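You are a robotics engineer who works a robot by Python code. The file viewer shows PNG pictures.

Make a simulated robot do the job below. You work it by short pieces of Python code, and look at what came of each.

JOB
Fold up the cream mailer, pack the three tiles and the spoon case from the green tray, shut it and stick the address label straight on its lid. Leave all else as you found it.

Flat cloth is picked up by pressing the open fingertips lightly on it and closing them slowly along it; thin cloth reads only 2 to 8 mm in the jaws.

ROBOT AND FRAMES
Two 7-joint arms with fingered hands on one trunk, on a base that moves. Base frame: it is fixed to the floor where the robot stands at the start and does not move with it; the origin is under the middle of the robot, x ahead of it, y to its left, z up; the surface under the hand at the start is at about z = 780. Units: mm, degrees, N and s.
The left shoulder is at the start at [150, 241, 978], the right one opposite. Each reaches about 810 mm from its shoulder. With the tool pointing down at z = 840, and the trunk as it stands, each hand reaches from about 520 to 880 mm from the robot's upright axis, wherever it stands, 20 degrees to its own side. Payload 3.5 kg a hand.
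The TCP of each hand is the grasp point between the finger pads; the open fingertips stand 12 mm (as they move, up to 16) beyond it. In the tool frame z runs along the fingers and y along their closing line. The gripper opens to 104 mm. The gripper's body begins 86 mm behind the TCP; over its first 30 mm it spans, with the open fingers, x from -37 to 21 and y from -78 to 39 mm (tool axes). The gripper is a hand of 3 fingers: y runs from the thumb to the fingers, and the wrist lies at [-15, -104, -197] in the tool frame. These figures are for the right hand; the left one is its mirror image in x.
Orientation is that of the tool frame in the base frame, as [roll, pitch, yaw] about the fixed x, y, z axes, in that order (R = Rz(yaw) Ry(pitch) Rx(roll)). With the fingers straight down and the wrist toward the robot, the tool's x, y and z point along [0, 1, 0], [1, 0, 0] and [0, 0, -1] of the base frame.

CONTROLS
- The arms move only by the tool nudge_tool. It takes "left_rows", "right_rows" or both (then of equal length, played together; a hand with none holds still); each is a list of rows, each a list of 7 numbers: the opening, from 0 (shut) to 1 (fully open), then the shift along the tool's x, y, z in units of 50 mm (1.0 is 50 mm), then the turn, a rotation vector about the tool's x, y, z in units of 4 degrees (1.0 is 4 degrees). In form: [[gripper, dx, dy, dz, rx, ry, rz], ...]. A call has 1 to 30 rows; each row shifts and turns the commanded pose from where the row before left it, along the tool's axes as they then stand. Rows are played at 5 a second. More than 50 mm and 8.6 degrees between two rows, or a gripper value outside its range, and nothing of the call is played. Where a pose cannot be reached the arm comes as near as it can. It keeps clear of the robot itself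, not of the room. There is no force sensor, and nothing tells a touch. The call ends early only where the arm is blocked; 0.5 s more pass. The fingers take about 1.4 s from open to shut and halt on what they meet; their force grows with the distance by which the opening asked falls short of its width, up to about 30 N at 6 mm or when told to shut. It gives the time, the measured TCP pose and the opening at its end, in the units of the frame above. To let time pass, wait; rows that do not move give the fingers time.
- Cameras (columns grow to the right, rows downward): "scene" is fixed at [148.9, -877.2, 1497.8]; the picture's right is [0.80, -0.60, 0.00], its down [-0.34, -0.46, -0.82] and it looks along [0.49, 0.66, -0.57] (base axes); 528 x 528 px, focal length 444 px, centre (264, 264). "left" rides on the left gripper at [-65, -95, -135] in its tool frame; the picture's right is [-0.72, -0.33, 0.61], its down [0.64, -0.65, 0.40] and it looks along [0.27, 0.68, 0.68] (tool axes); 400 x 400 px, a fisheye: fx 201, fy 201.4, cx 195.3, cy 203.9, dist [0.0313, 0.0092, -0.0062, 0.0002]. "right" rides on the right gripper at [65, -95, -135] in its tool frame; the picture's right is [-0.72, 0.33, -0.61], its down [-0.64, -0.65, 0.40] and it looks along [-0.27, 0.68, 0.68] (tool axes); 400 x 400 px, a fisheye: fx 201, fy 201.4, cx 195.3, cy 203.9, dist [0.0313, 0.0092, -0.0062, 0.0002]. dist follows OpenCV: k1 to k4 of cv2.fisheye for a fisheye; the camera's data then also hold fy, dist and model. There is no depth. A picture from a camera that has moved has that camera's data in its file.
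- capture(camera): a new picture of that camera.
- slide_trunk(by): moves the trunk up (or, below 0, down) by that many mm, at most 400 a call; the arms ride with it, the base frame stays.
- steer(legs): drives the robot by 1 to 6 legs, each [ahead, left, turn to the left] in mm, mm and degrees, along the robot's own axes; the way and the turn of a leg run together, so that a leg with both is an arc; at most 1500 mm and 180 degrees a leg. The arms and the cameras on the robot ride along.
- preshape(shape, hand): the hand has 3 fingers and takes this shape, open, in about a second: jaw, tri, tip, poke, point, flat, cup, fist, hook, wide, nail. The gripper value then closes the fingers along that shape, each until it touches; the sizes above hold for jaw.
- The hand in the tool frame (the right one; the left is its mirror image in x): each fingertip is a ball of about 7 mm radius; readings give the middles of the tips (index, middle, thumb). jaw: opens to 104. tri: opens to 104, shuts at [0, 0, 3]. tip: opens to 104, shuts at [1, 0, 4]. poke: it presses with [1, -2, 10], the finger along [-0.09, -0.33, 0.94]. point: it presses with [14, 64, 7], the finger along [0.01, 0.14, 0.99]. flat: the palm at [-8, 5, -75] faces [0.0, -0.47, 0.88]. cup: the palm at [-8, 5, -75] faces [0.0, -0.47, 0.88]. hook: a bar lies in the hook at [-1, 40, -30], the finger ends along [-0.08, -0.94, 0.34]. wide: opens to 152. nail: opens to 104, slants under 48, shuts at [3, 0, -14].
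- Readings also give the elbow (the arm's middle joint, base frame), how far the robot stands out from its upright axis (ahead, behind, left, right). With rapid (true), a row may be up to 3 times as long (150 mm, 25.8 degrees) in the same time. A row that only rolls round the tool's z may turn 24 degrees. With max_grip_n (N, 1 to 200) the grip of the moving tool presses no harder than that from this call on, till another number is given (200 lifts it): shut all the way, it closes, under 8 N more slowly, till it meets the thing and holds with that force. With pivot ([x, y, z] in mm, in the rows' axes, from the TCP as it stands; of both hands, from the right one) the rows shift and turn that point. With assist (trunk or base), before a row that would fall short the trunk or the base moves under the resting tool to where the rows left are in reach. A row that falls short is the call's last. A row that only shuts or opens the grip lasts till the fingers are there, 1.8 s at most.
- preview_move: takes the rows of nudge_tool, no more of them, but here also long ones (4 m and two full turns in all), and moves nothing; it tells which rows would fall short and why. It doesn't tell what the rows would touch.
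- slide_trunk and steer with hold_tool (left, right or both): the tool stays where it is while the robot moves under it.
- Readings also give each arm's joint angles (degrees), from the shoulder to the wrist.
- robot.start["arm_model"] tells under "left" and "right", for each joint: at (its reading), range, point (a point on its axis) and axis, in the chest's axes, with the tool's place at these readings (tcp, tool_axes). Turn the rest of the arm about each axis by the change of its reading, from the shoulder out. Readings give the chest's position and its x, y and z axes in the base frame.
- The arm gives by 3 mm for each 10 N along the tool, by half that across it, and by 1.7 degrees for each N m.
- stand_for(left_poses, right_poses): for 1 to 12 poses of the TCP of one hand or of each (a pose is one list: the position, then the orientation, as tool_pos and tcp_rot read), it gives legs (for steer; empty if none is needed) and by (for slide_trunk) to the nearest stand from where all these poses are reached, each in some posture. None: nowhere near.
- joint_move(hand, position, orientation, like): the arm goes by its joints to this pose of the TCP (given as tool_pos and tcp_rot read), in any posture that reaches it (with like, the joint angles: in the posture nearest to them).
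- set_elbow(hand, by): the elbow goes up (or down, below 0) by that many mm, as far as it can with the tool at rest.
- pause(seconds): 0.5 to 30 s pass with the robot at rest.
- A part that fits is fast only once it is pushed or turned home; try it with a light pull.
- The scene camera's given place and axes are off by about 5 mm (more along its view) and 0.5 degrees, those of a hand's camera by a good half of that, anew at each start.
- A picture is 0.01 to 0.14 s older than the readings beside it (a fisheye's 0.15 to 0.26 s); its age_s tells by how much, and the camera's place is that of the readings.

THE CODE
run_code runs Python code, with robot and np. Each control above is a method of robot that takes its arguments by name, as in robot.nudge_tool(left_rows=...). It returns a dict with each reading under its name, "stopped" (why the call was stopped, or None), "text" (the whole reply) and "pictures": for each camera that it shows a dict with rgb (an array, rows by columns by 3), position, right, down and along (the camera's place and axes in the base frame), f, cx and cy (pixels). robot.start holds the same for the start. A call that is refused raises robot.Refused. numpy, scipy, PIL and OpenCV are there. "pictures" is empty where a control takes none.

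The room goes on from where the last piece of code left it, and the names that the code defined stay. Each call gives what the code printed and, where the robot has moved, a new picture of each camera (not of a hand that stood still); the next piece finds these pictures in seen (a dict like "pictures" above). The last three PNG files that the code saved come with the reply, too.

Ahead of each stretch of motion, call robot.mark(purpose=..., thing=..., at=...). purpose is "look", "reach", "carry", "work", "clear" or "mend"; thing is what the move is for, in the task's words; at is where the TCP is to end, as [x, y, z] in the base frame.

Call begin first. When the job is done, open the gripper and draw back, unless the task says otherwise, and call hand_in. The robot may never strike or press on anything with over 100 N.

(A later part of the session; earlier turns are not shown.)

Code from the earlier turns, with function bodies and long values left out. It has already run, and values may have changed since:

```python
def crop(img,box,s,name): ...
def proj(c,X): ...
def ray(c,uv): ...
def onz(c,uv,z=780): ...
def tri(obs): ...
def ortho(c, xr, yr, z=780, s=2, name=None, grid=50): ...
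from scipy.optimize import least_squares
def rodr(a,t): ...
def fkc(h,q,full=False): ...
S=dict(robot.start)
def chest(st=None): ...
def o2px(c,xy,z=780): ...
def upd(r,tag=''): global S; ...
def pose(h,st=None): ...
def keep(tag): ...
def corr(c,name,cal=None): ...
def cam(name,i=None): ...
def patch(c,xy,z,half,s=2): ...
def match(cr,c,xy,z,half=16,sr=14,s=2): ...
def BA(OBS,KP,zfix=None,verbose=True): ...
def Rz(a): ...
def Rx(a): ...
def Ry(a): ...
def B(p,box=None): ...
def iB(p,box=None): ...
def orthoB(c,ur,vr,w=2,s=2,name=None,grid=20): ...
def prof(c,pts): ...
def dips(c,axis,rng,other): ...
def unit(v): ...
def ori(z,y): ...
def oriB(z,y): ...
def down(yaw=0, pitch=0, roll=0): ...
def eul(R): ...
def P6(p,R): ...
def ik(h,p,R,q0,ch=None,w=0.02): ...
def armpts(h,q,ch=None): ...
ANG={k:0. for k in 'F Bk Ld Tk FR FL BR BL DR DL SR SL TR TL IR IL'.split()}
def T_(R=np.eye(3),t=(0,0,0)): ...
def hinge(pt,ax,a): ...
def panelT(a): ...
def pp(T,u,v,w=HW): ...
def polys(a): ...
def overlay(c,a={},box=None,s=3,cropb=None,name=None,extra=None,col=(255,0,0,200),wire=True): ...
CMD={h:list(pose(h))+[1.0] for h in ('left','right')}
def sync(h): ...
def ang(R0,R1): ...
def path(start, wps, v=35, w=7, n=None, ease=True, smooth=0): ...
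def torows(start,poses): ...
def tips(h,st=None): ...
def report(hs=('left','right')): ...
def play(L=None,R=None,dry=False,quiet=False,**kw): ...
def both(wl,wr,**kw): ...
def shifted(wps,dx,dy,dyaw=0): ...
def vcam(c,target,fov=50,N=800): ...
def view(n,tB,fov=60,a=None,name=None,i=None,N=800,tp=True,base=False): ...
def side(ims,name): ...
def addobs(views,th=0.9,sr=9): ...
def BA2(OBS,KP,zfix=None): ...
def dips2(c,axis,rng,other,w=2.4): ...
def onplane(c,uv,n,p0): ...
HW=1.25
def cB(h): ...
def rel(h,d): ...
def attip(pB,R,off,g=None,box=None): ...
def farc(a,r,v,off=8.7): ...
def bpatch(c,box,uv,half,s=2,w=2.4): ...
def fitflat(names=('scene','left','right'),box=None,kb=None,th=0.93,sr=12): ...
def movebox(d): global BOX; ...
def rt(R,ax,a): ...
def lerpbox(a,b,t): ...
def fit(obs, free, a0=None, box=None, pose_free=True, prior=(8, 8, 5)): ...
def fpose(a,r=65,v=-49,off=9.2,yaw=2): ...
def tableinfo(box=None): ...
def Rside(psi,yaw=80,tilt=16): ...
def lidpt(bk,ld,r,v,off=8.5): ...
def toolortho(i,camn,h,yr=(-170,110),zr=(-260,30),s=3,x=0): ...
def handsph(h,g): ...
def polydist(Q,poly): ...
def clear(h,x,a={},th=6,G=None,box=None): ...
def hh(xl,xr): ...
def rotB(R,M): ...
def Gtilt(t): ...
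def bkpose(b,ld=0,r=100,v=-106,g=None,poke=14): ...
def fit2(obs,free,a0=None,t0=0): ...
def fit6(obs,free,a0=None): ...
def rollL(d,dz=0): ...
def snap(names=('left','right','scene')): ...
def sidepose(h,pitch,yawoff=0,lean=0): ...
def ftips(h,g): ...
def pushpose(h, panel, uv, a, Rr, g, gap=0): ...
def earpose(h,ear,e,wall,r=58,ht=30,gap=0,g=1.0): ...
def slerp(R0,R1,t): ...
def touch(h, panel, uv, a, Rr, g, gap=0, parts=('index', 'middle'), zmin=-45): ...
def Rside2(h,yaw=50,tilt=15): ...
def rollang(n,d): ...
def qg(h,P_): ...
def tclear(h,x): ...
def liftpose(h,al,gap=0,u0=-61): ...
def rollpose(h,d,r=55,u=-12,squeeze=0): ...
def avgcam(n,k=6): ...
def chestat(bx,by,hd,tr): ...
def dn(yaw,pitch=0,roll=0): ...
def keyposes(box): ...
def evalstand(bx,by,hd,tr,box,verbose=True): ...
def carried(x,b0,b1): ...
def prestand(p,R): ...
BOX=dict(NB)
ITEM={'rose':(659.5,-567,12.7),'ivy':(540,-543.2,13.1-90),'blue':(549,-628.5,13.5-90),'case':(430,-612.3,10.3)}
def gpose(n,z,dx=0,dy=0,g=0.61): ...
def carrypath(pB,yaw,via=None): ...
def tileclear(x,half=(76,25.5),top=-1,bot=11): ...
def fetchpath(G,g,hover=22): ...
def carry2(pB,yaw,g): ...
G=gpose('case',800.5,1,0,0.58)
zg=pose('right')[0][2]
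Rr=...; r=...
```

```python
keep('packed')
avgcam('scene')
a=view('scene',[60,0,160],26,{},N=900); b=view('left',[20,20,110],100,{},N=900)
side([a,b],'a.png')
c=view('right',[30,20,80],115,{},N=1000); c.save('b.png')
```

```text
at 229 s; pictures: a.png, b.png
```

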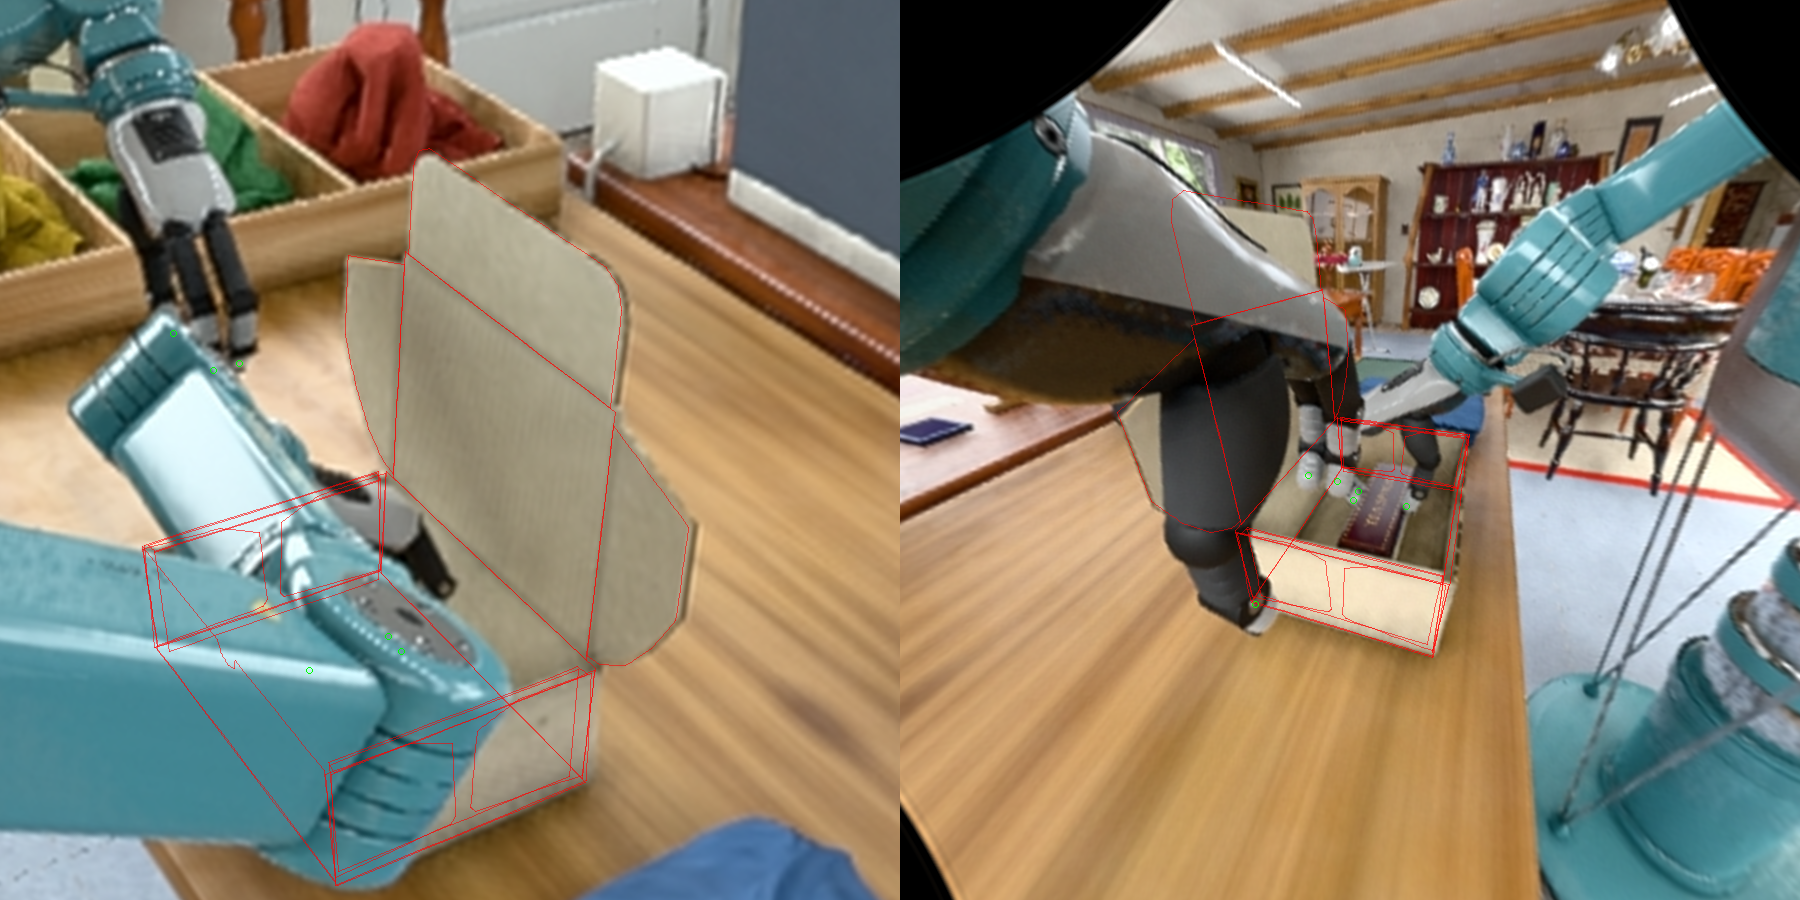

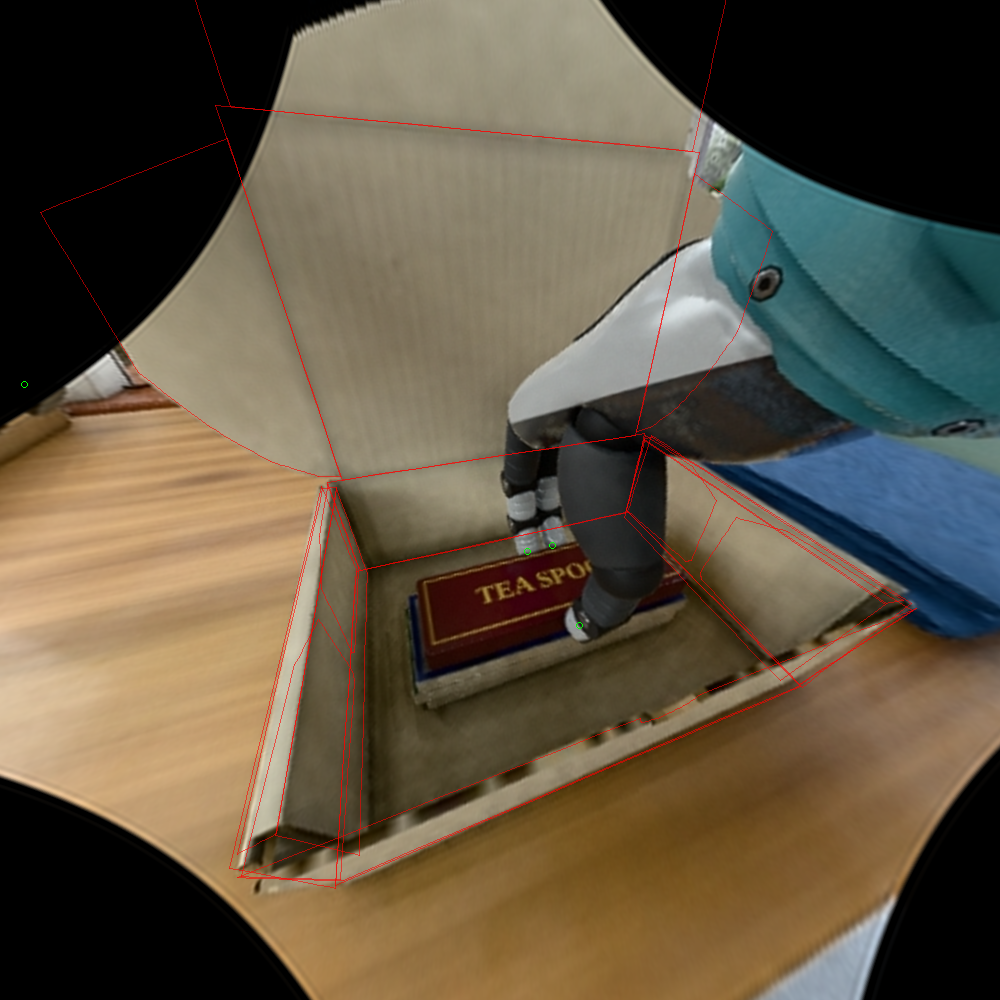

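```python
ANG['F']=85.5
X0=152.2
def lidax(a={}):
    T=panelT(a)['Ld']; return pp(T,X0,0,HW),T[:3,0],T[:3,1],T[:3,2]
print([np.round(x,2) for x in lidax()],HW)
def flapR(h,psi,phi,a={}):
    o,es,ev,en=lidax(a); sg=1 if h=='left' else -1; ea=sg*ev; c,s=np.cos(np.radians(psi)),np.sin(np.radians(psi))
    y=-ea*c+en*s; m=ea*s+en*c; z=-es*np.cos(np.radians(phi))-m*np.sin(np.radians(phi))
    return Rz(BOX['yaw'])@np.column_stack([np.cross(y,z),y,z])
def flappose(h,th,r=50,s=110,phi=22,psi=None,g=None,fa=-32,gap=0,fgap=0,a={}):
    o,es,ev,en=lidax(a); sg=1 if h=='left' else -1; ea=sg*ev; t_=np.radians(th)
    Tt=o+es*s+ea*(105.3+r*np.cos(t_)+(8.75+gap)*np.sin(t_))+en*(r*np.sin(t_)-(8.75+gap)*np.cos(t_))
    def mk(ps,gg): return list(attip(Tt,flapR(h,ps,phi,a),np.array([0,-(7+52*gg),3.]),gg))
    if psi is None:
        def res(x):
            P=mk(*x); F=iB(P[0]+P[1]@ftips(h,x[1])[1])-o; return [F@ea-105.3-fa,F@en-8.3-fgap]
        psi,g=least_squares(res,[0,0.6]).x
    return mk(float(psi),float(g))+[float(psi)]
for th in (0,10,20,30,45,60,70):
    A={'DR':th,'DL':th}; l=flappose('left',th); r=flappose('right',th)
    print(th,iB(r[0]).round(0),round(r[2],2),round(r[3]),clear('right',r[:3],A,th=9),hh(l,r))
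for th,ps,g in ((75,-22,0.42),(88,-22,0.27),(100,-22,0.12),(112,-22,0.02),(124,-34,0.02),(135,-45,0.02)):
    A={'DR':th,'DL':th}; l=flappose('left',th,psi=ps,g=g); r=flappose('right',th,psi=ps,g=g)
    print(th,iB(r[0]).round(0),round(r[2],2),round(r[3]),clear('right',r[:3],A,th=12),hh(l,r))
```

```text
[array([81.97,  0.  , 76.57]), array([0.07, 0.  , 1.  ]), array([0., 1., 0.]), array([-1.  ,  0.  ,  0.07])] 1.25
0 [  84. -116.  189.] 0.66 19 DR:thumb[z-10]-4 Ld:middle[z4]0 middle-middle 110
10 [  79. -116.  190.] 0.66 13 DR:thumb[z-10]-4 Ld:middle[z4]0 middle-middle 105
20 [  75. -115.  190.] 0.65 7 DR:thumb[z-10]-3 Ld:middle[z4]0 middle-middle 101
30 [  71. -113.  190.] 0.63 1 DR:thumb[z-10]-2 Ld:middle[z4]0 middle-middle 95
45 [  65. -109.  191.] 0.59 -8 DR:thumb[z-10]-1 Ld:middle[z4]0 middle-middle 88
60 [  60. -104.  191.] 0.55 -17 DR:thumb[z3]0 Ld:middle[z4]0 Tk:middle[z-35]7 middle-middle 81
70 [ 58. -99. 191.] 0.51 -23 DR:thumb[z3]0 Ld:middle[z4]0 Tk:middle[z-35]4 middle-middle 77
75 [  54. -100.  192.] 0.42 -22 DR:thumb[z3]0 Ld:middle[z4]6 Tk:middle[z-34]10 middle-middle 81
88 [ 47. -96. 192.] 0.27 -22 DR:thumb[z3]0 middle-middle 80
100 [ 43. -93. 192.] 0.12 -22 DR:index[z4]10 DR:middle[z4]6 DR:thumb[z3]0 middle-middle 80
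112 [ 42. -87. 192.] 0.02 -22 DR:index[z4]-1 DR:middle[z4]-1 DR:thumb[z3]0 palm1-palm1 71
124 [ 47. -77. 192.] 0.02 -34 DR:index[z4]-1 DR:middle[z4]-1 DR:thumb[z3]0 Ld:middle[z-39]11 Tk:middle[z-39]11 palm1-palm1 43
135 [ 53. -70. 192.] 0.02 -45 DR:index[z4]-1 DR:middle[z4]-1 DR:thumb[z3]0 Ld:middle[z-39]-2 Tk:middle[z-39]-2 palm1-palm1 23
at 229 s; pictures: none, as the robot has not moved
```

```python
def flapR(h,psi,phi,a={},pit=0):
    o,es,ev,en=lidax(a); sg=1 if h=='left' else -1; ea=sg*ev; c,s=np.cos(np.radians(psi)),np.sin(np.radians(psi))
    y=-ea*c+en*s; m=ea*s+en*c; z=-es*np.cos(np.radians(phi))-m*np.sin(np.radians(phi))
    cp,sp=np.cos(np.radians(pit)),np.sin(np.radians(pit)); y,z=y*cp-z*sp,z*cp+y*sp
    return Rz(BOX['yaw'])@np.column_stack([np.cross(y,z),y,z])
def flappose(h,th,r=52,s=108,phi=22,psi=None,g=None,fa=-30,gap=0,fgap=0,a={},pit=0):
    o,es,ev,en=lidax(a); sg=1 if h=='left' else -1; ea=sg*ev; t_=np.radians(th)
    Tt=o+es*s+ea*(105.3+r*np.cos(t_)+(8.75+gap)*np.sin(t_))+en*(r*np.sin(t_)-(8.75+gap)*np.cos(t_))
    def mk(ps,gg): return list(attip(Tt,flapR(h,ps,phi,a,pit),np.array([0,-(7+52*gg),3.]),gg))
    if psi is None:
        def res(x):
            P=mk(*x); F=iB(P[0]+P[1]@ftips(h,x[1])[1])-o; return [F@ea-105.3-fa,F@en-8.3-fgap]
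        psi,g=least_squares(res,[0,0.6]).x
    return mk(float(psi),float(g))
def flapseq(h):
    Q=[]
    for th in (0,6,13,22,33,45,57,68):
        Q.append((th,flappose(h,th,gap=np.interp(th,[0,45,60],[4,1,0]),fgap=np.interp(th,[0,30,68],[1,1,3]),pit=np.interp(th,[0,68],[0,8]))))
    for th,ps,g,pt in ((79,-22,0.39,10),(90,-22,0.26,12),(101,-22,0.13,14),(112,-22,0.0,16),(120,-29,0,18),(128,-36,0,18),(135,-43,0,18)):
        Q.append((th,flappose(h,th,psi=ps,g=g,pit=pt,phi=np.interp(th,[79,135],[22,26]))))
    return Q
QL,QR=flapseq('left'),flapseq('right')
for (th,l),(_,r) in zip(QL,QR):
    print(th,iB(r[0]).round(0),round(r[2],2),clear('right',r,{'DR':th,'DL':th},th=10),hh(l,r))
PRE={h:flappose(h,0,gap=11,fgap=7) for h in('left','right')}
UP={h:flappose(h,0,gap=13,fgap=11,s=150) for h in('left','right')}
for h in PRE: print(h,iB(PRE[h][0]).round(0),PRE[h][2],clear(h,PRE[h],th=12),clear(h,UP[h],th=15))
wl=[(B([10,165,232]),slerp(CMD['left'][1],UP['left'][1],0.6),0.68),UP['left']]
R0=CMD['right'][1]
wr=[(B([-6,-2,100]),R0,0.55),(B([5,-70,185]),slerp(R0,UP['right'][1],0.55),0.62),(B([45,-112,232]),slerp(R0,UP['right'][1],0.9),0.66),UP['right']]
Rr=path([CMD['right'][0],R0,0.52],wr,v=30,w=7.5,smooth=1); n=len(Rr)
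Ll=[list(CMD['left'])]*(n-8+1)+path(CMD['left'],wl,n=8,smooth=1); Rr=[[CMD['right'][0],R0,0.52]]+Rr
Ll+=path(Ll[-1],[PRE['left']],n=3); Rr+=path(Rr[-1],[PRE['right']],n=3)
for l,r in zip(Ll,Rr): print(iB(l[0]).round(0),iB(r[0]).round(0),clear('left',l,th=12),'|',clear('right',r,th=12),hh(l,r))
play(Ll+[x for _,x in QL][:0],Rr,dry=True)
```

```text
0 [  85. -119.  187.] 0.68 DR:thumb[z-17]-1 Ld:middle[z4]1 middle-middle 117
6 [  82. -119.  188.] 0.67 DR:thumb[z-17]-1 Ld:middle[z4]1 middle-middle 115
13 [  79. -118.  189.] 0.67 DR:thumb[z-17]-1 Ld:middle[z4]1 middle-middle 112
22 [  74. -117.  190.] 0.65 DR:thumb[z-17]-1 Ld:middle[z4]1 middle-middle 109
33 [  69. -115.  191.] 0.63 DR:thumb[z-17]0 Ld:middle[z4]1 middle-middle 105
45 [  64. -111.  192.] 0.6 DR:thumb[z-10]1 Ld:middle[z4]2 middle-middle 100
57 [  59. -107.  193.] 0.55 DR:thumb[z3]1 Ld:middle[z4]2 Tk:middle[z-28]9 middle-middle 95
68 [  56. -102.  194.] 0.51 DR:thumb[z3]0 Ld:middle[z4]3 Tk:middle[z-28]8 middle-middle 92
79 [ 48. -98. 194.] 0.39 DR:thumb[z3]0 middle-middle 92
90 [ 43. -95. 194.] 0.26 DR:thumb[z3]0 middle-middle 93
101 [ 40. -91. 194.] 0.13 DR:middle[z4]7 DR:thumb[z3]0 middle-middle 93
112 [ 39. -88. 192.] 0.0 DR:index[z4]-4 DR:middle[z4]-4 DR:thumb[z3]0 middle-middle 94
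120 [ 41. -81. 192.] 0.0 DR:index[z4]-4 DR:middle[z4]-4 DR:thumb[z3]0 index-index 83
128 [ 45. -74. 192.] 0.0 DR:index[z4]-4 DR:middle[z4]-3 DR:thumb[z3]0 index-index 67
135 [ 49. -69. 192.] 0.0 DR:index[z4]-4 DR:middle[z4]-3 DR:thumb[z3]0 palm1-palm1 53
left [ 86. 120. 187.] 0.7168051168810272 DL:thumb[z-24]6 Ld:middle[z4]7 Tk:palm2[z-89]12 Ld:middle[z4]11 Tk:middle[z4]11
right [  86. -120.  187.] 0.7168051168810269 DR:thumb[z-24]6 Ld:middle[z4]7 Tk:palm2[z-89]12 Ld:middle[z4]11 Tk:middle[z4]11
[ -9. 181. 160.] [-3. -1. 48.]  |  index-cam 92
[ -9. 181. 160.] [-4. -1. 66.]  |  index-cam 92
[ -9. 181. 160.] [-5. -3. 87.]  |  index-cam 97
[ -9. 181. 160.] [ -5.  -7. 105.]  |  middle-palm1 111
[ -9. 181. 160.] [ -4. -14. 115.]  |  middle-palm1 114
[ -9. 181. 160.] [ -3. -21. 124.]  |  middle-palm1 117
[ -9. 181. 160.] [ -2. -28. 133.]  |  middle-index 121
[ -9. 181. 160.] [ -1. -36. 142.]  |  middle-index 124
[ -9. 181. 160.] [  1. -43. 151.]  |  middle-index 126
[ -9. 181. 160.] [  2. -50. 160.]  |  middle-index 129
[ -9. 181. 160.] [  3. -57. 169.]  |  middle-index 133
[ -9. 181. 160.] [  4. -64. 178.]  |  middle-index 138
[ -9. 181. 160.] [  8. -72. 187.]  |  middle-index 145
[ -6. 179. 171.] [ 13. -79. 195.]  |  middle-middle 145
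[ -2. 175. 188.] [ 20. -86. 202.]  |  middle-middle 145
[  3. 171. 207.] [ 26. -93. 210.]  |  middle-middle 146
[ 12. 165. 222.] [  33. -100.  218.]  |  middle-middle 147
[ 28. 155. 230.] [  41. -106.  225.]  |  middle-middle 144
[ 51. 141. 231.] [  54. -113.  230.]  |  middle-middle 138
[ 73. 129. 230.] [  73. -117.  230.]  |  middle-middle 133
[ 88. 120. 229.] [  88. -120.  229.] Ld:middle[z4]11 Tk:middle[z4]11 | Ld:middle[z4]11 Tk:middle[z4]11 middle-middle 128
[ 88. 120. 215.] [  88. -120.  215.] Ld:middle[z4]10 | Ld:middle[z4]10 middle-middle 128
[ 87. 120. 201.] [  87. -120.  201.] DL:thumb[z-4]10 Ld:middle[z4]8 | DR:thumb[z-4]10 Ld:middle[z4]8 middle-middle 127
[ 86. 120. 187.] [  86. -120.  187.] DL:thumb[z-24]6 Ld:middle[z4]7 Tk:palm2[z-89]12 | DR:thumb[z-24]6 Ld:middle[z4]7 Tk:palm2[z-89]12 middle-middle 126
preview 24 rows: every row is in reach
left fingertips at the last pose, as now bent (base frame): [[456.0, 53.0, 964.0], [471.0, 48.0, 970.0], [486.0, 121.0, 965.0]]
right fingertips at the last pose, as now bent (base frame): [[492.0, -133.0, 965.0], [504.0, -122.0, 970.0], [531.0, -171.0, 966.0]]
at 229 s; pictures: scene
```

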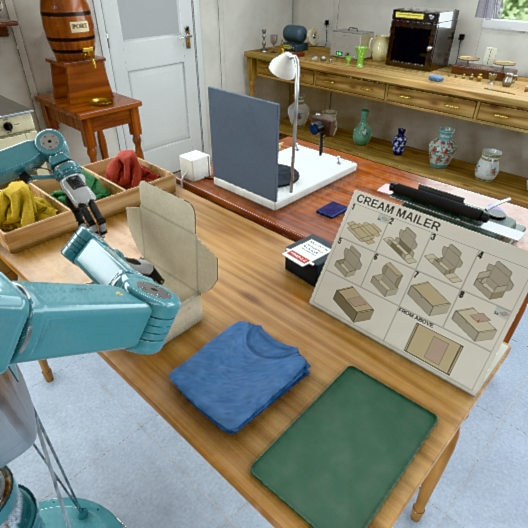

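```python
r=play(Ll+[x for _,x in QL],Rr+[x for _,x in QR],dry=True)
if 'every row' in r['text']:
    robot.mark(purpose='reach',thing='dust flaps of the lid',at=PRE['right'][0].tolist())
    play(qg('left',Ll[:-3]),qg('right',Rr[:-3]),max_grip_n=12); snap()
    a=view('left',[80,110,170],80,{}); b=view('right',[80,-110,170],80,{})
    side([a,b],'a.png'); view('scene',[40,0,140],30,{},'b.png')
```

```text
preview 39 rows: every row is in reach
left fingertips at the last pose, as now bent (base frame): [[469.0, 1.0, 976.0], [479.0, 14.0, 983.0], [420.0, 56.0, 962.0]]
right fingertips at the last pose, as now bent (base frame): [[475.0, -81.0, 974.0], [488.0, -89.0, 981.0], [456.0, -131.0, 965.0]]
["left joints allow a turn about the tool's z of: [90.0, -170.0]", "right joints allow a turn about the tool's z of: [50.0, -90.0]"]
left B [ 88.8 120.3 227.8] err [ 0.3  0.5 -1.5] rot [-0.1 -0.   0.1] w 74.0 q [67, 31, -36, 66, 93, -102, -101]
   tips tool [[-5.8, 43.7, 4.2], [11.6, 43.9, 4.4], [-0.2, -45.3, 3.0]] B [[61.4, 85.8, 223.7], [75.3, 76.8, 229.1], [114.1, 157.7, 223.1]]
right B [  85.8 -118.1  229.9] err [-3.   1.2  0.6] rot [0.2 0.1 0.1] w 74.0 q [87, 21, -78, 66, 116, -71, -90]
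   tips tool [[6.3, 44.4, 4.2], [-11.0, 44.0, 3.6], [0.2, -44.5, 3.0]] B [[57.4, -83.3, 225.7], [71.3, -75.0, 231.8], [110.8, -154.7, 225.2]]
at 235 s; pictures: scene, right, left, a.png, b.png
```

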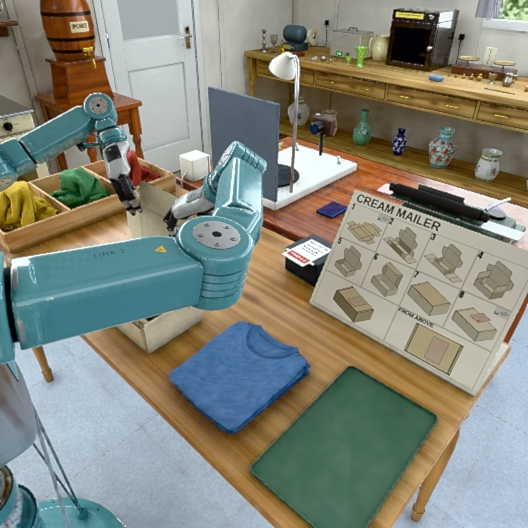

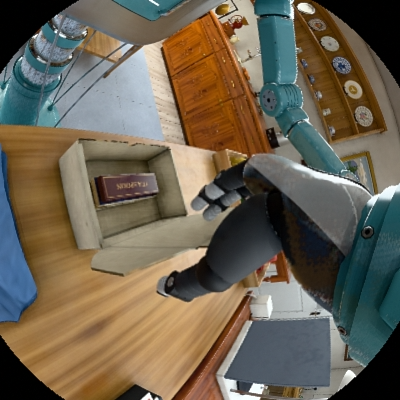

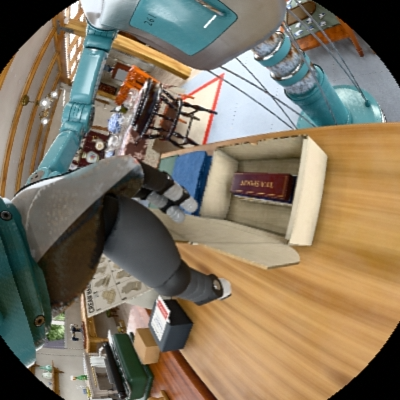

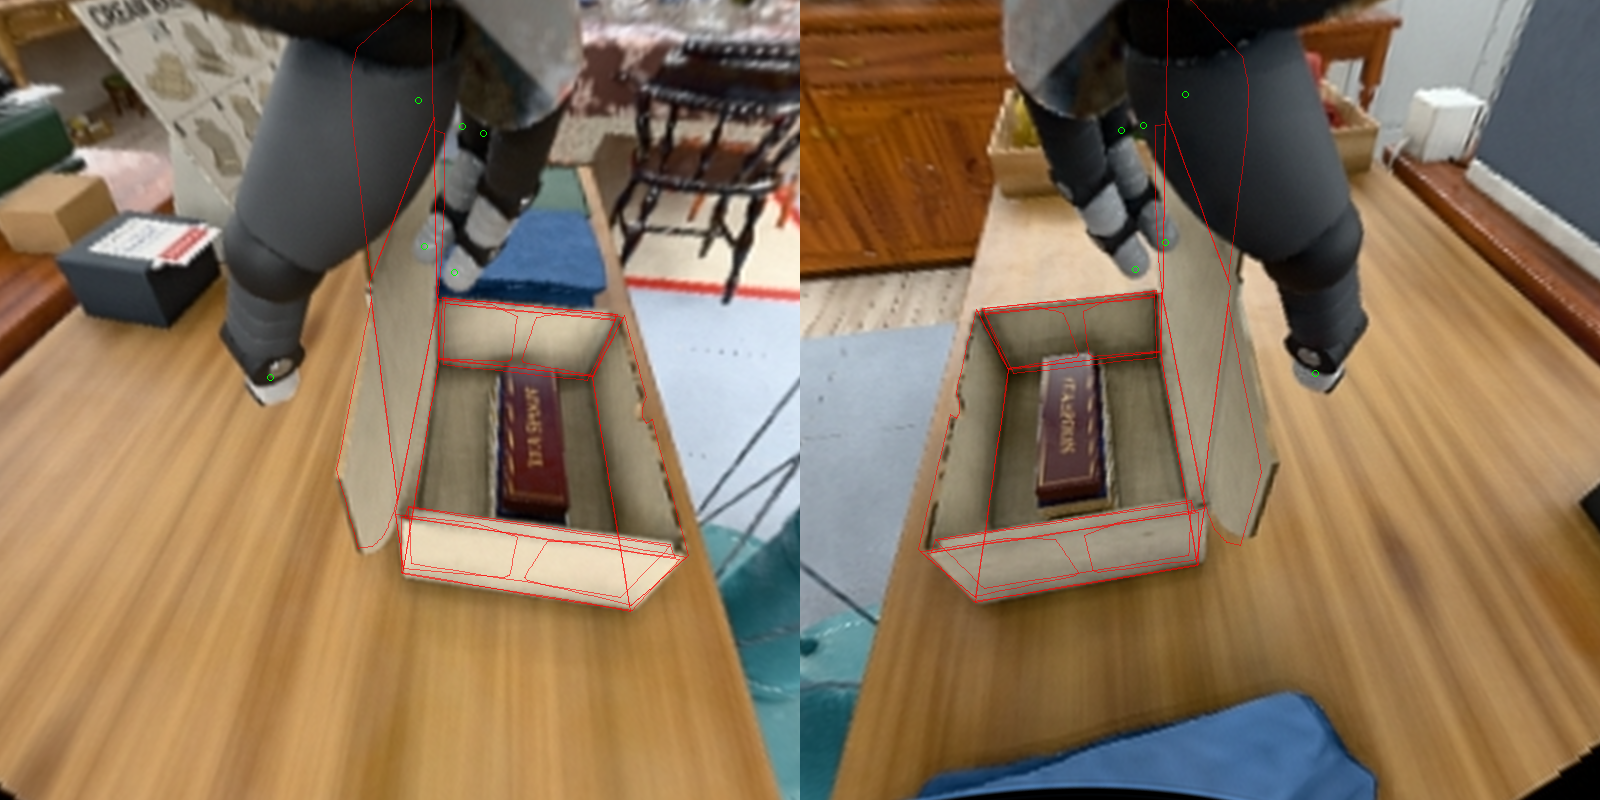

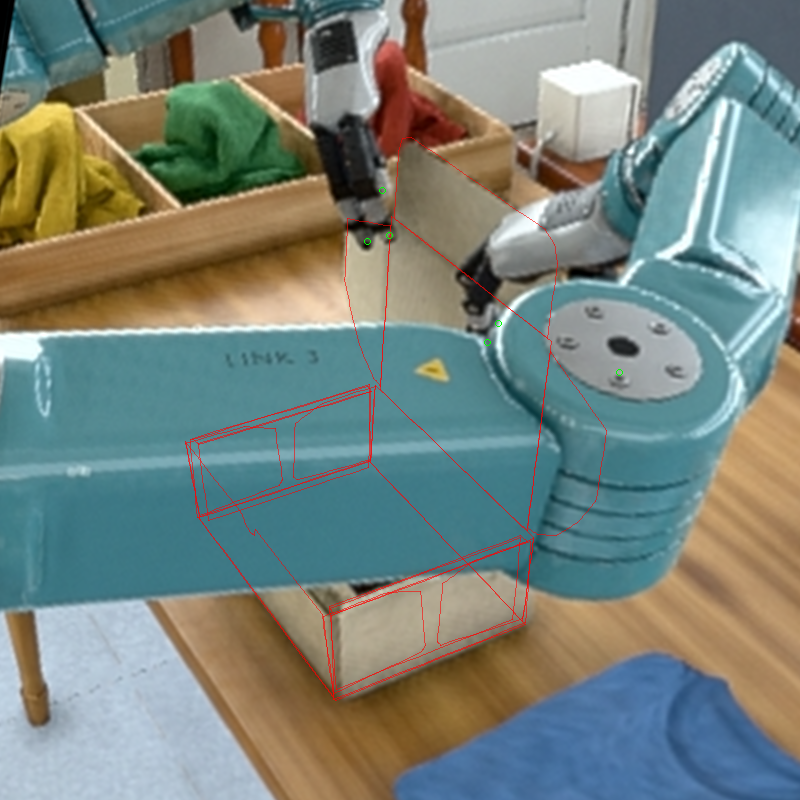

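```python
movebox([1.5,0,0.8])
QL,QR=flapseq('left'),flapseq('right')
PRE={h:flappose(h,0,gap=11,fgap=7) for h in('left','right')}
off=Rz(BOX['yaw'])@np.array([1.5,-0.5,0])
QR=[(t,[x[0]+off,x[1],x[2]]) for t,x in QR]; PRE['right'][0]=PRE['right'][0]+off
Ll=path(CMD['left'],[PRE['left']],n=3); Rr=path(CMD['right'],[PRE['right']],n=3)
play(qg('left',Ll),qg('right',Rr))
snap(('left','right'))
a=view('left',[80,110,170],70,{}); b=view('right',[80,-110,170],70,{})
side([a,b],'a.png')
```

```text
{'o': array([409.47721163, -47.73952773, 781.7       ]), 'yaw': 10.8}
["left joints allow a turn about the tool's z of: [90.0, -210.0]", "right joints allow a turn about the tool's z of: [40.0, -100.0]"]
left B [ 87.  121.6 186.9] err [ 0.3  2.2 -0.4] rot [-0.4  0.  -0.2] w 74.1 q [62, 32, -35, 68, 91, -97, -101]
   tips tool [[-5.8, 43.7, 4.2], [11.6, 43.9, 4.4], [-0.2, -45.3, 3.0]] B [[61.4, 85.7, 182.9], [75.8, 77.4, 188.2], [110.3, 160.3, 182.1]]
right B [  85.8 -118.4  188.1] err [-2.3  1.1  0.8] rot [0.1 0.3 0.3] w 74.0 q [83, 20, -79, 65, 113, -68, -91]
   tips tool [[6.3, 44.4, 4.2], [-11.0, 44.0, 3.6], [0.2, -44.5, 3.0]] B [[59.4, -82.2, 183.9], [73.8, -74.6, 189.9], [108.8, -156.4, 183.4]]
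at 236 s; pictures: scene, right, left, a.png
```

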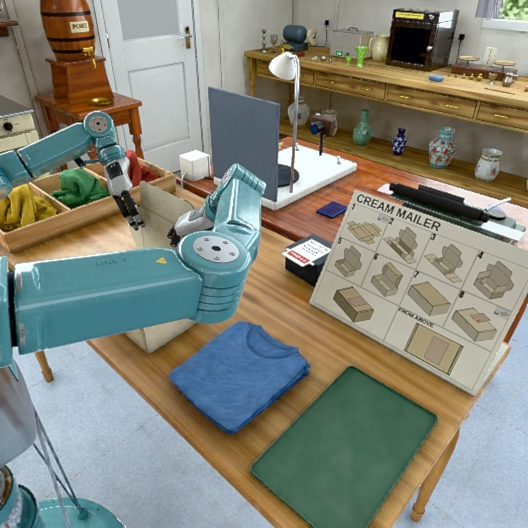

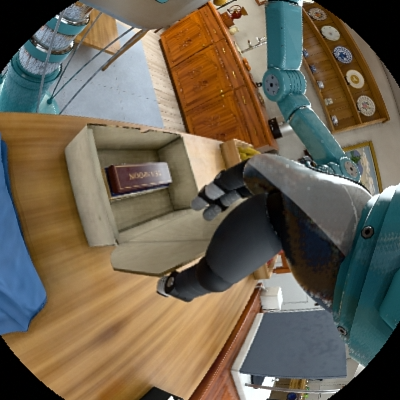

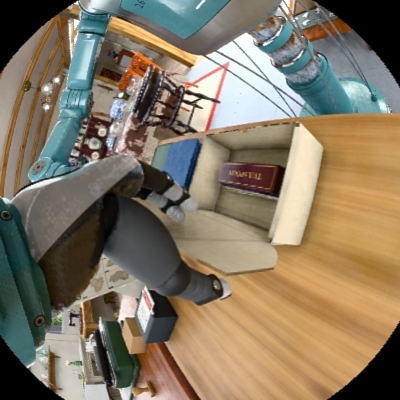

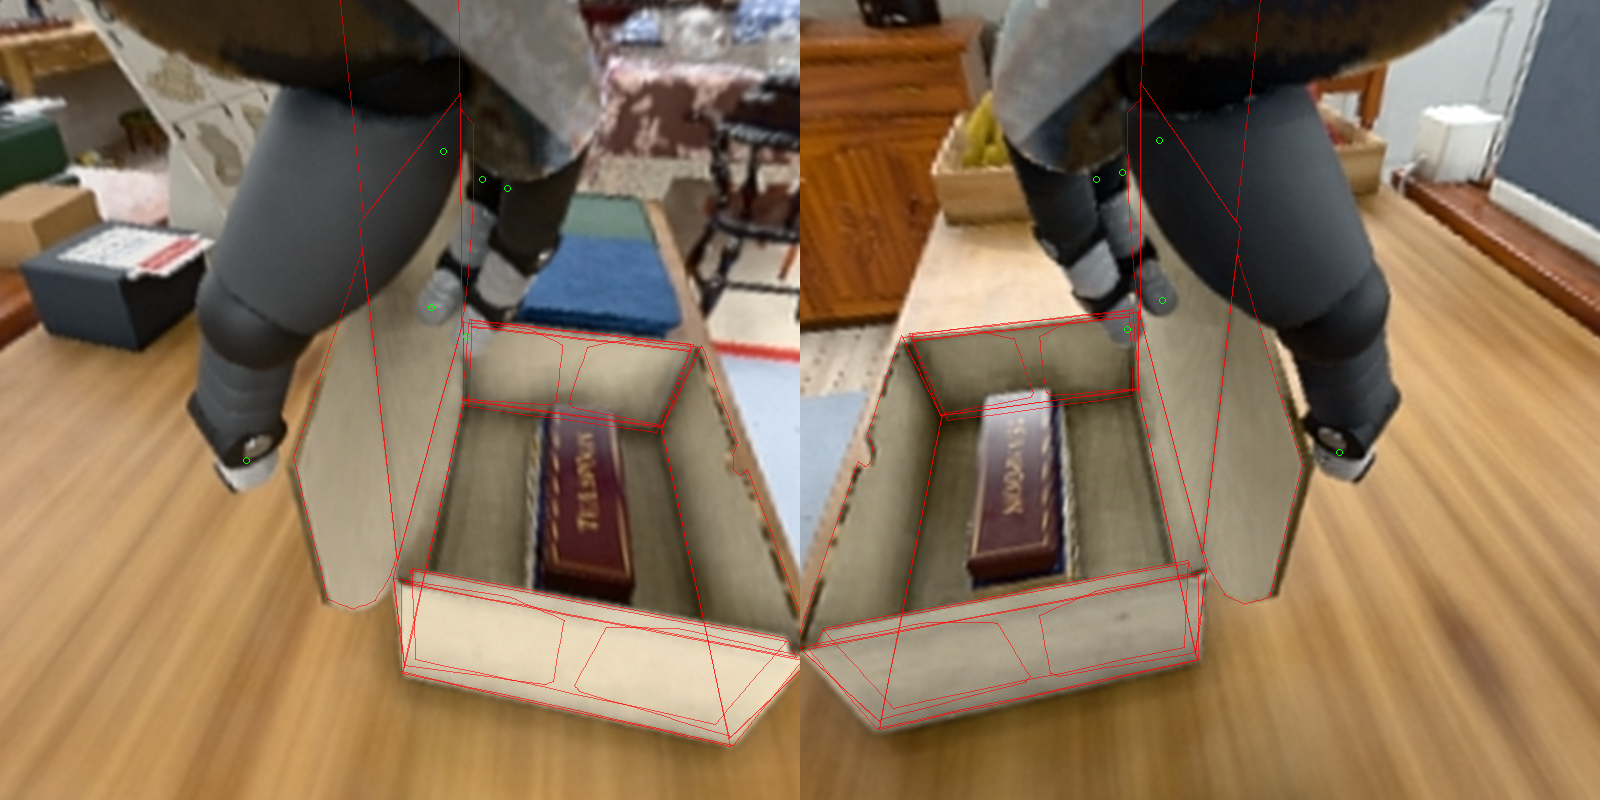

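```python
robot.mark(purpose='work',thing='dust flaps of the lid',at=QR[-1][1][0].tolist())
play(qg('left',[x for t,x in QL if t<=45]),qg('right',[x for t,x in QR if t<=45]))
snap(('left','right'))
A={'DR':45,'DL':45}
a=view('left',[70,110,160],70,A); b=view('right',[70,-110,160],70,A)
side([a,b],'a.png')
```

```text
["left joints allow a turn about the tool's z of: [150.0, -170.0]", "right joints allow a turn about the tool's z of: [120.0, -150.0]"]
left B [ 64.2 114.7 191.2] err [-0.1  3.3 -1. ] rot [-0.1  0.1 -0.4] w 44.2 q [46, 43, -30, 100, 79, -73, -55]
   tips tool [[-5.8, 27.3, 3.4], [10.3, 30.6, 3.3], [0.8, -27.0, 2.9]] B [[63.1, 86.8, 188.3], [78.6, 85.8, 193.6], [62.5, 141.5, 186.6]]
right B [  64.6 -111.   194.3] err [-0.7  0.8  2.1] rot [ 0.1 -0.1  0.2] w 47.5 q [90, 31, -94, 97, 80, -39, -21]
   tips tool [[5.6, 29.6, 3.5], [-10.7, 32.1, 3.1], [-1.4, -30.7, 2.5]] B [[64.1, -80.8, 191.5], [79.6, -80.7, 197.2], [62.8, -141.5, 190.0]]
at 238 s; pictures: scene, right, left, a.png
```

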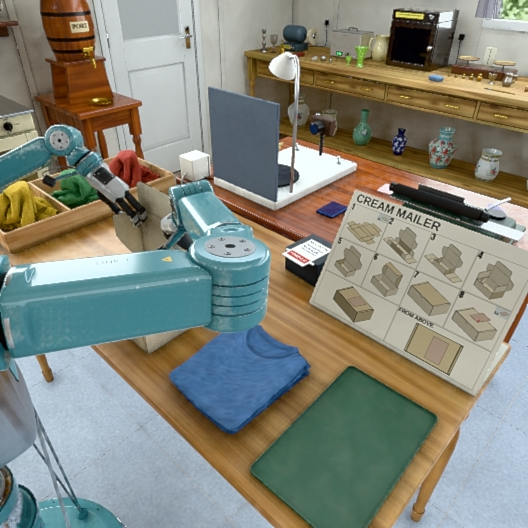

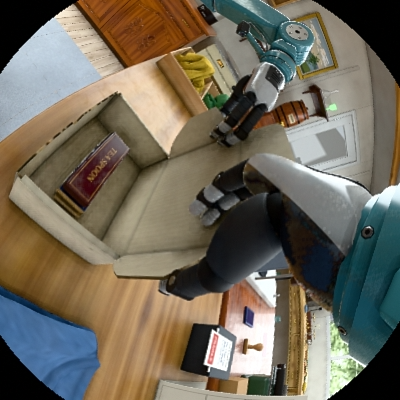

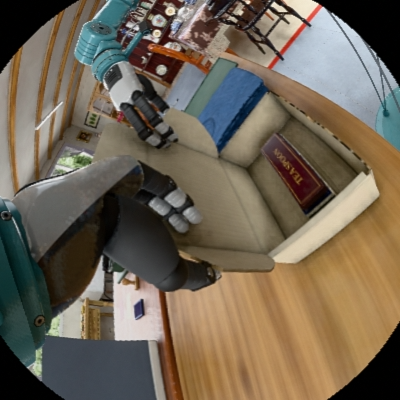

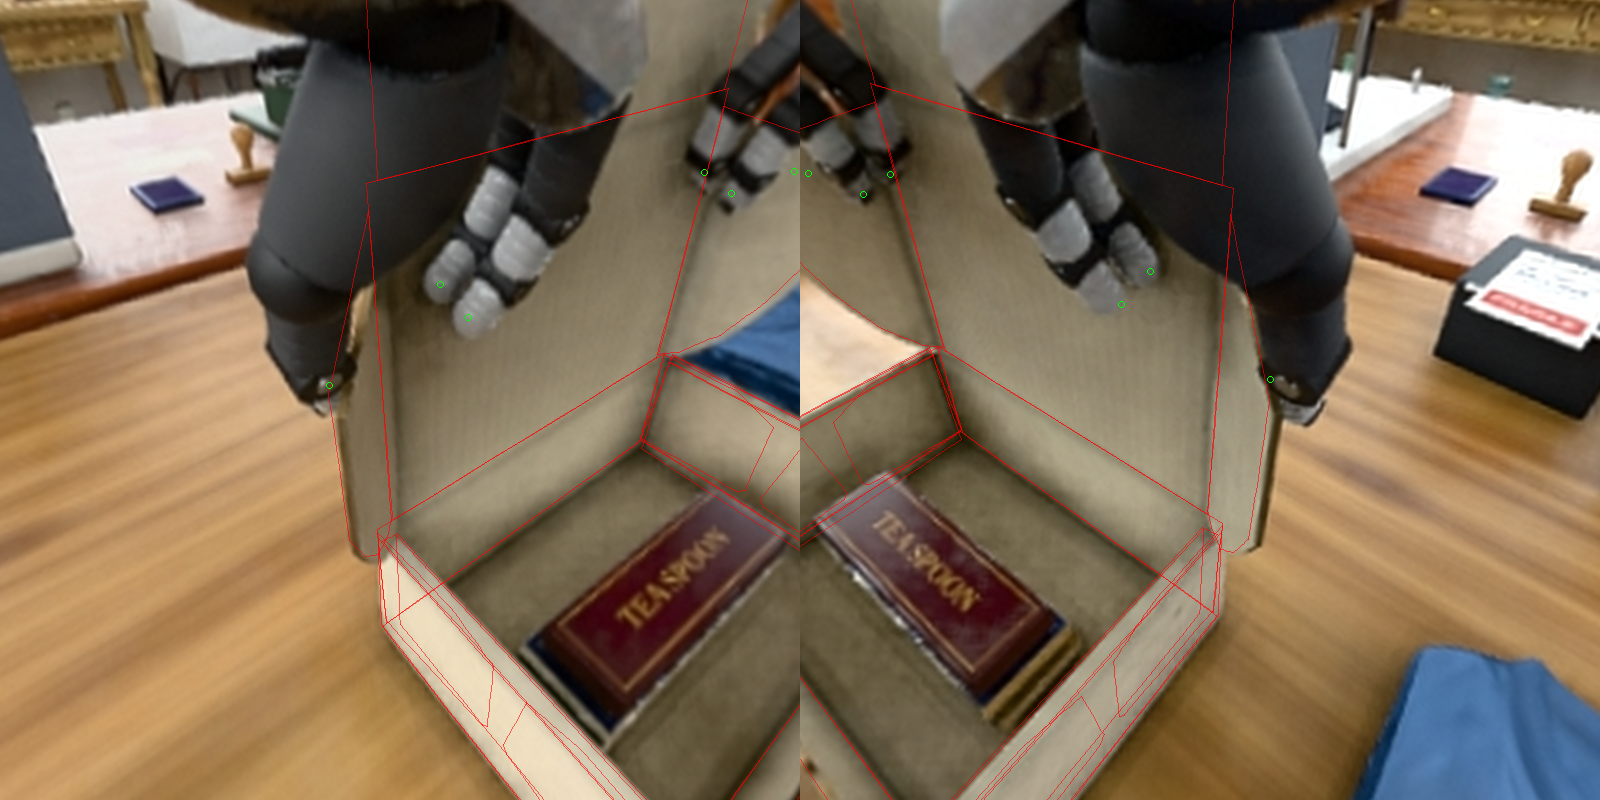

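```python
play(qg('left',[x for t,x in QL if 45<t<=112]),qg('right',[x for t,x in QR if 45<t<=112]))
snap(('left','right'))
A={'DR':112,'DL':112}
a=view('left',[60,70,150],80,A); b=view('right',[60,-70,150],80,A)
side([a,b],'a.png')
```

```text
["left joints allow a turn about the tool's z of: [210.0, -110.0]", "right joints allow a turn about the tool's z of: [120.0, -20.0]"]
left B [ 40.5  91.2 192.1] err [ 1.   3.7 -0.1] rot [-0.1 -0.   0.3] w 25.0 q [33, 46, -25, 115, 70, -59, -40]
   tips tool [[-5.8, 12.9, 0.8], [10.7, 17.5, 3.4], [0.6, -11.3, 0.7]] B [[39.4, 77.0, 192.4], [56.1, 78.2, 196.9], [38.2, 101.8, 189.0]]
right B [ 39.1 -88.6 193.7] err [-1.1 -0.6  1.5] rot [0.  0.1 0.2] w 53.4 q [83, 34, -92, 110, 45, -38, 14]
   tips tool [[5.6, 29.6, 3.5], [-11.7, 30.2, 3.7], [-0.5, -40.8, 3.9]] B [[43.6, -58.6, 195.5], [59.0, -63.9, 201.5], [30.2, -126.4, 180.8]]
at 240 s; pictures: scene, right, left, a.png
```

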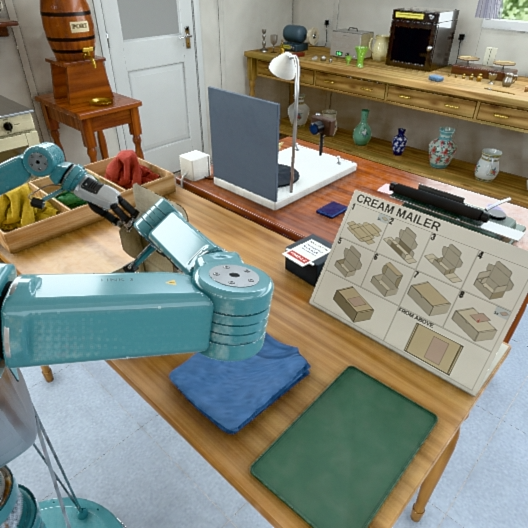

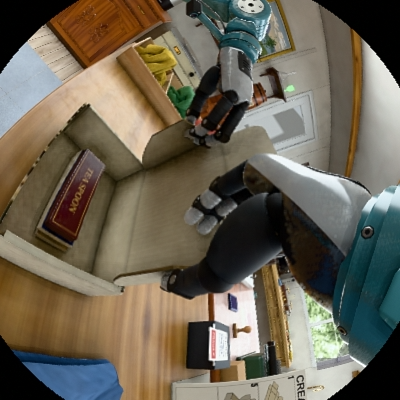

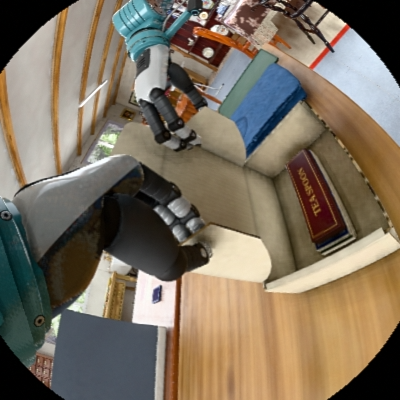

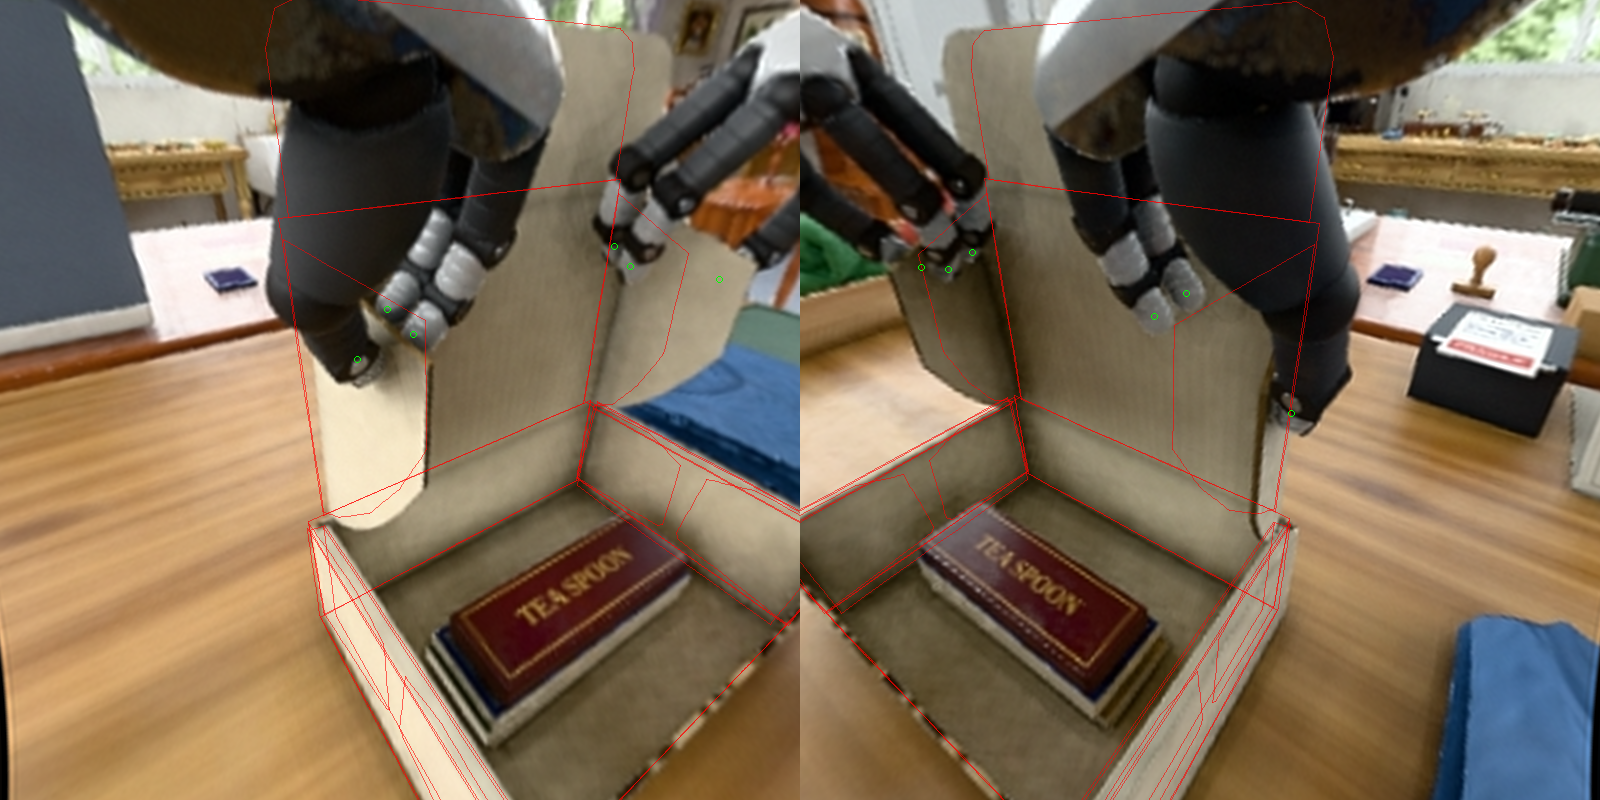

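```python
obs=[('left',(724,356),'DR',(220,-172,HW)),('left',(755,262),'DR',(274,-172,HW)),('left',(427,487),'DL',(220,172,HW)),('left',(664,40),'Tk',(369,-96,HW)),
     ('right',(118,362),'DL',(220,172,HW)),('right',(150,38),'Tk',(369,96,HW)),('right',(455,470),'DR',(220,-172,HW)),
     ('left',(322,614),'floor',(76.7,116,0)),('right',(482,606),'floor',(76.7,-116,0)),('left',(583,482),'floor',(76,-107.5,2.5)),('right',(225,474),'floor',(76,107.5,2.5))]
bx,A=fit(obs,['Ld','DR','DL'],{'Ld':8,'DR':70,'DL':105})
B0=BOX; BOX=bx
a=view('left',[60,70,150],80,A); b=view('right',[60,-70,150],80,A)
side([a,b],'a.png')
for h in('left','right'):
    T=panelT(A)['DL' if h=='left' else 'DR']; print(h,((iB(tips(h))-T[:3,3])@T[:3,:3]-[X0,105.3*(1 if h=='left' else -1),HW]).round(1))
BOX=B0
```

```text
shift [-2.  -2.   0.2] {'Ld': 4.2, 'DR': 79.0, 'DL': 102.3} res [ 3.5  2.2  2.6  1.   0.1  3.3 15.3  3.2  4.7  4.3  4.1]
left [[115.9  44.   16.9]
 [120.4  27.4  19.4]
 [112.6  39.8  -7.6]]
right [[119.  -25.9  54. ]
 [125.  -11.8  45.8]
 [104.4 -52.3  -9.9]]
at 240 s; pictures: a.png
```

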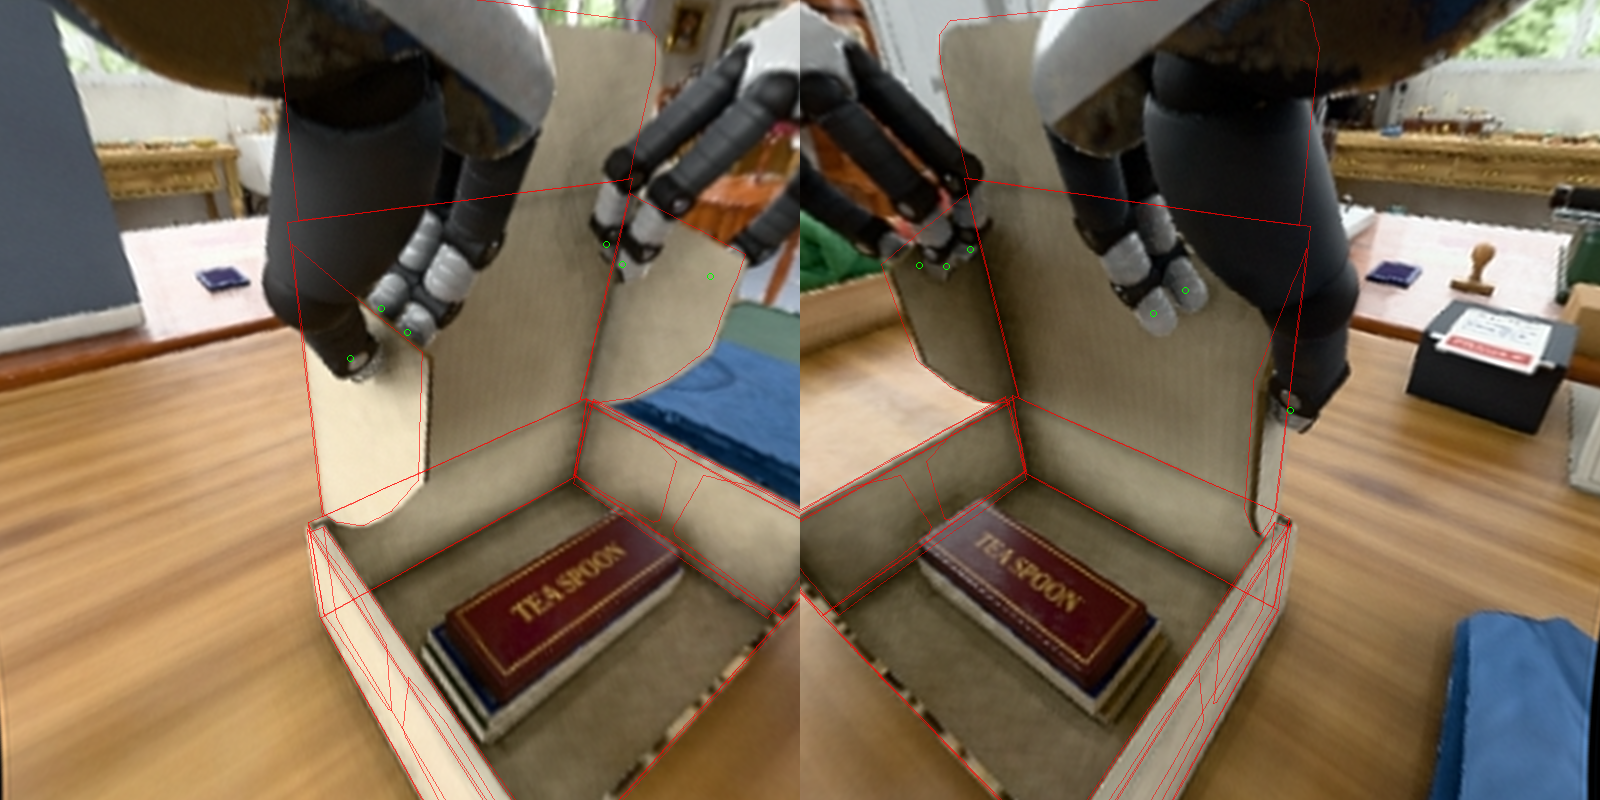

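```python
play([[CMD['left'][0],CMD['left'][1],0.0]]*4,[[CMD['right'][0],CMD['right'][1],0.0]]*4,max_grip_n=200)
snap(('left','right'))
A={'DR':112,'DL':112,'Ld':6}
a=view('left',[60,70,150],80,A); b=view('right',[60,-70,150],80,A)
side([a,b],'a.png')
```

```text
["left joints allow a turn about the tool's z of: [210.0, -110.0]", "right joints allow a turn about the tool's z of: [120.0, -20.0]"]
left B [ 41.1  89.9 193.1] err [1.8 2.6 0.9] rot [-0.   0.   0.2] w 4.5 q [33, 46, -25, 115, 70, -60, -40]
   tips tool [[-4.4, 6.7, 2.4], [11.0, 7.9, 3.2], [-0.3, -3.9, 1.2]] B [[40.1, 81.9, 190.9], [54.2, 86.0, 195.9], [40.3, 93.3, 191.0]]
right B [ 38.  -87.5 192.1] err [-2.4  0.2 -0.1] rot [0.  0.2 0.2] w 0.0 q [83, 34, -92, 110, 45, -38, 14]
   tips tool [[4.8, -5.6, 1.9], [-11.1, -3.1, 3.5], [0.8, -18.3, 1.4]] B [[33.1, -90.9, 187.4], [48.3, -93.8, 192.1], [32.9, -104.2, 186.3]]
at 243 s; pictures: scene, right, left, a.png
```

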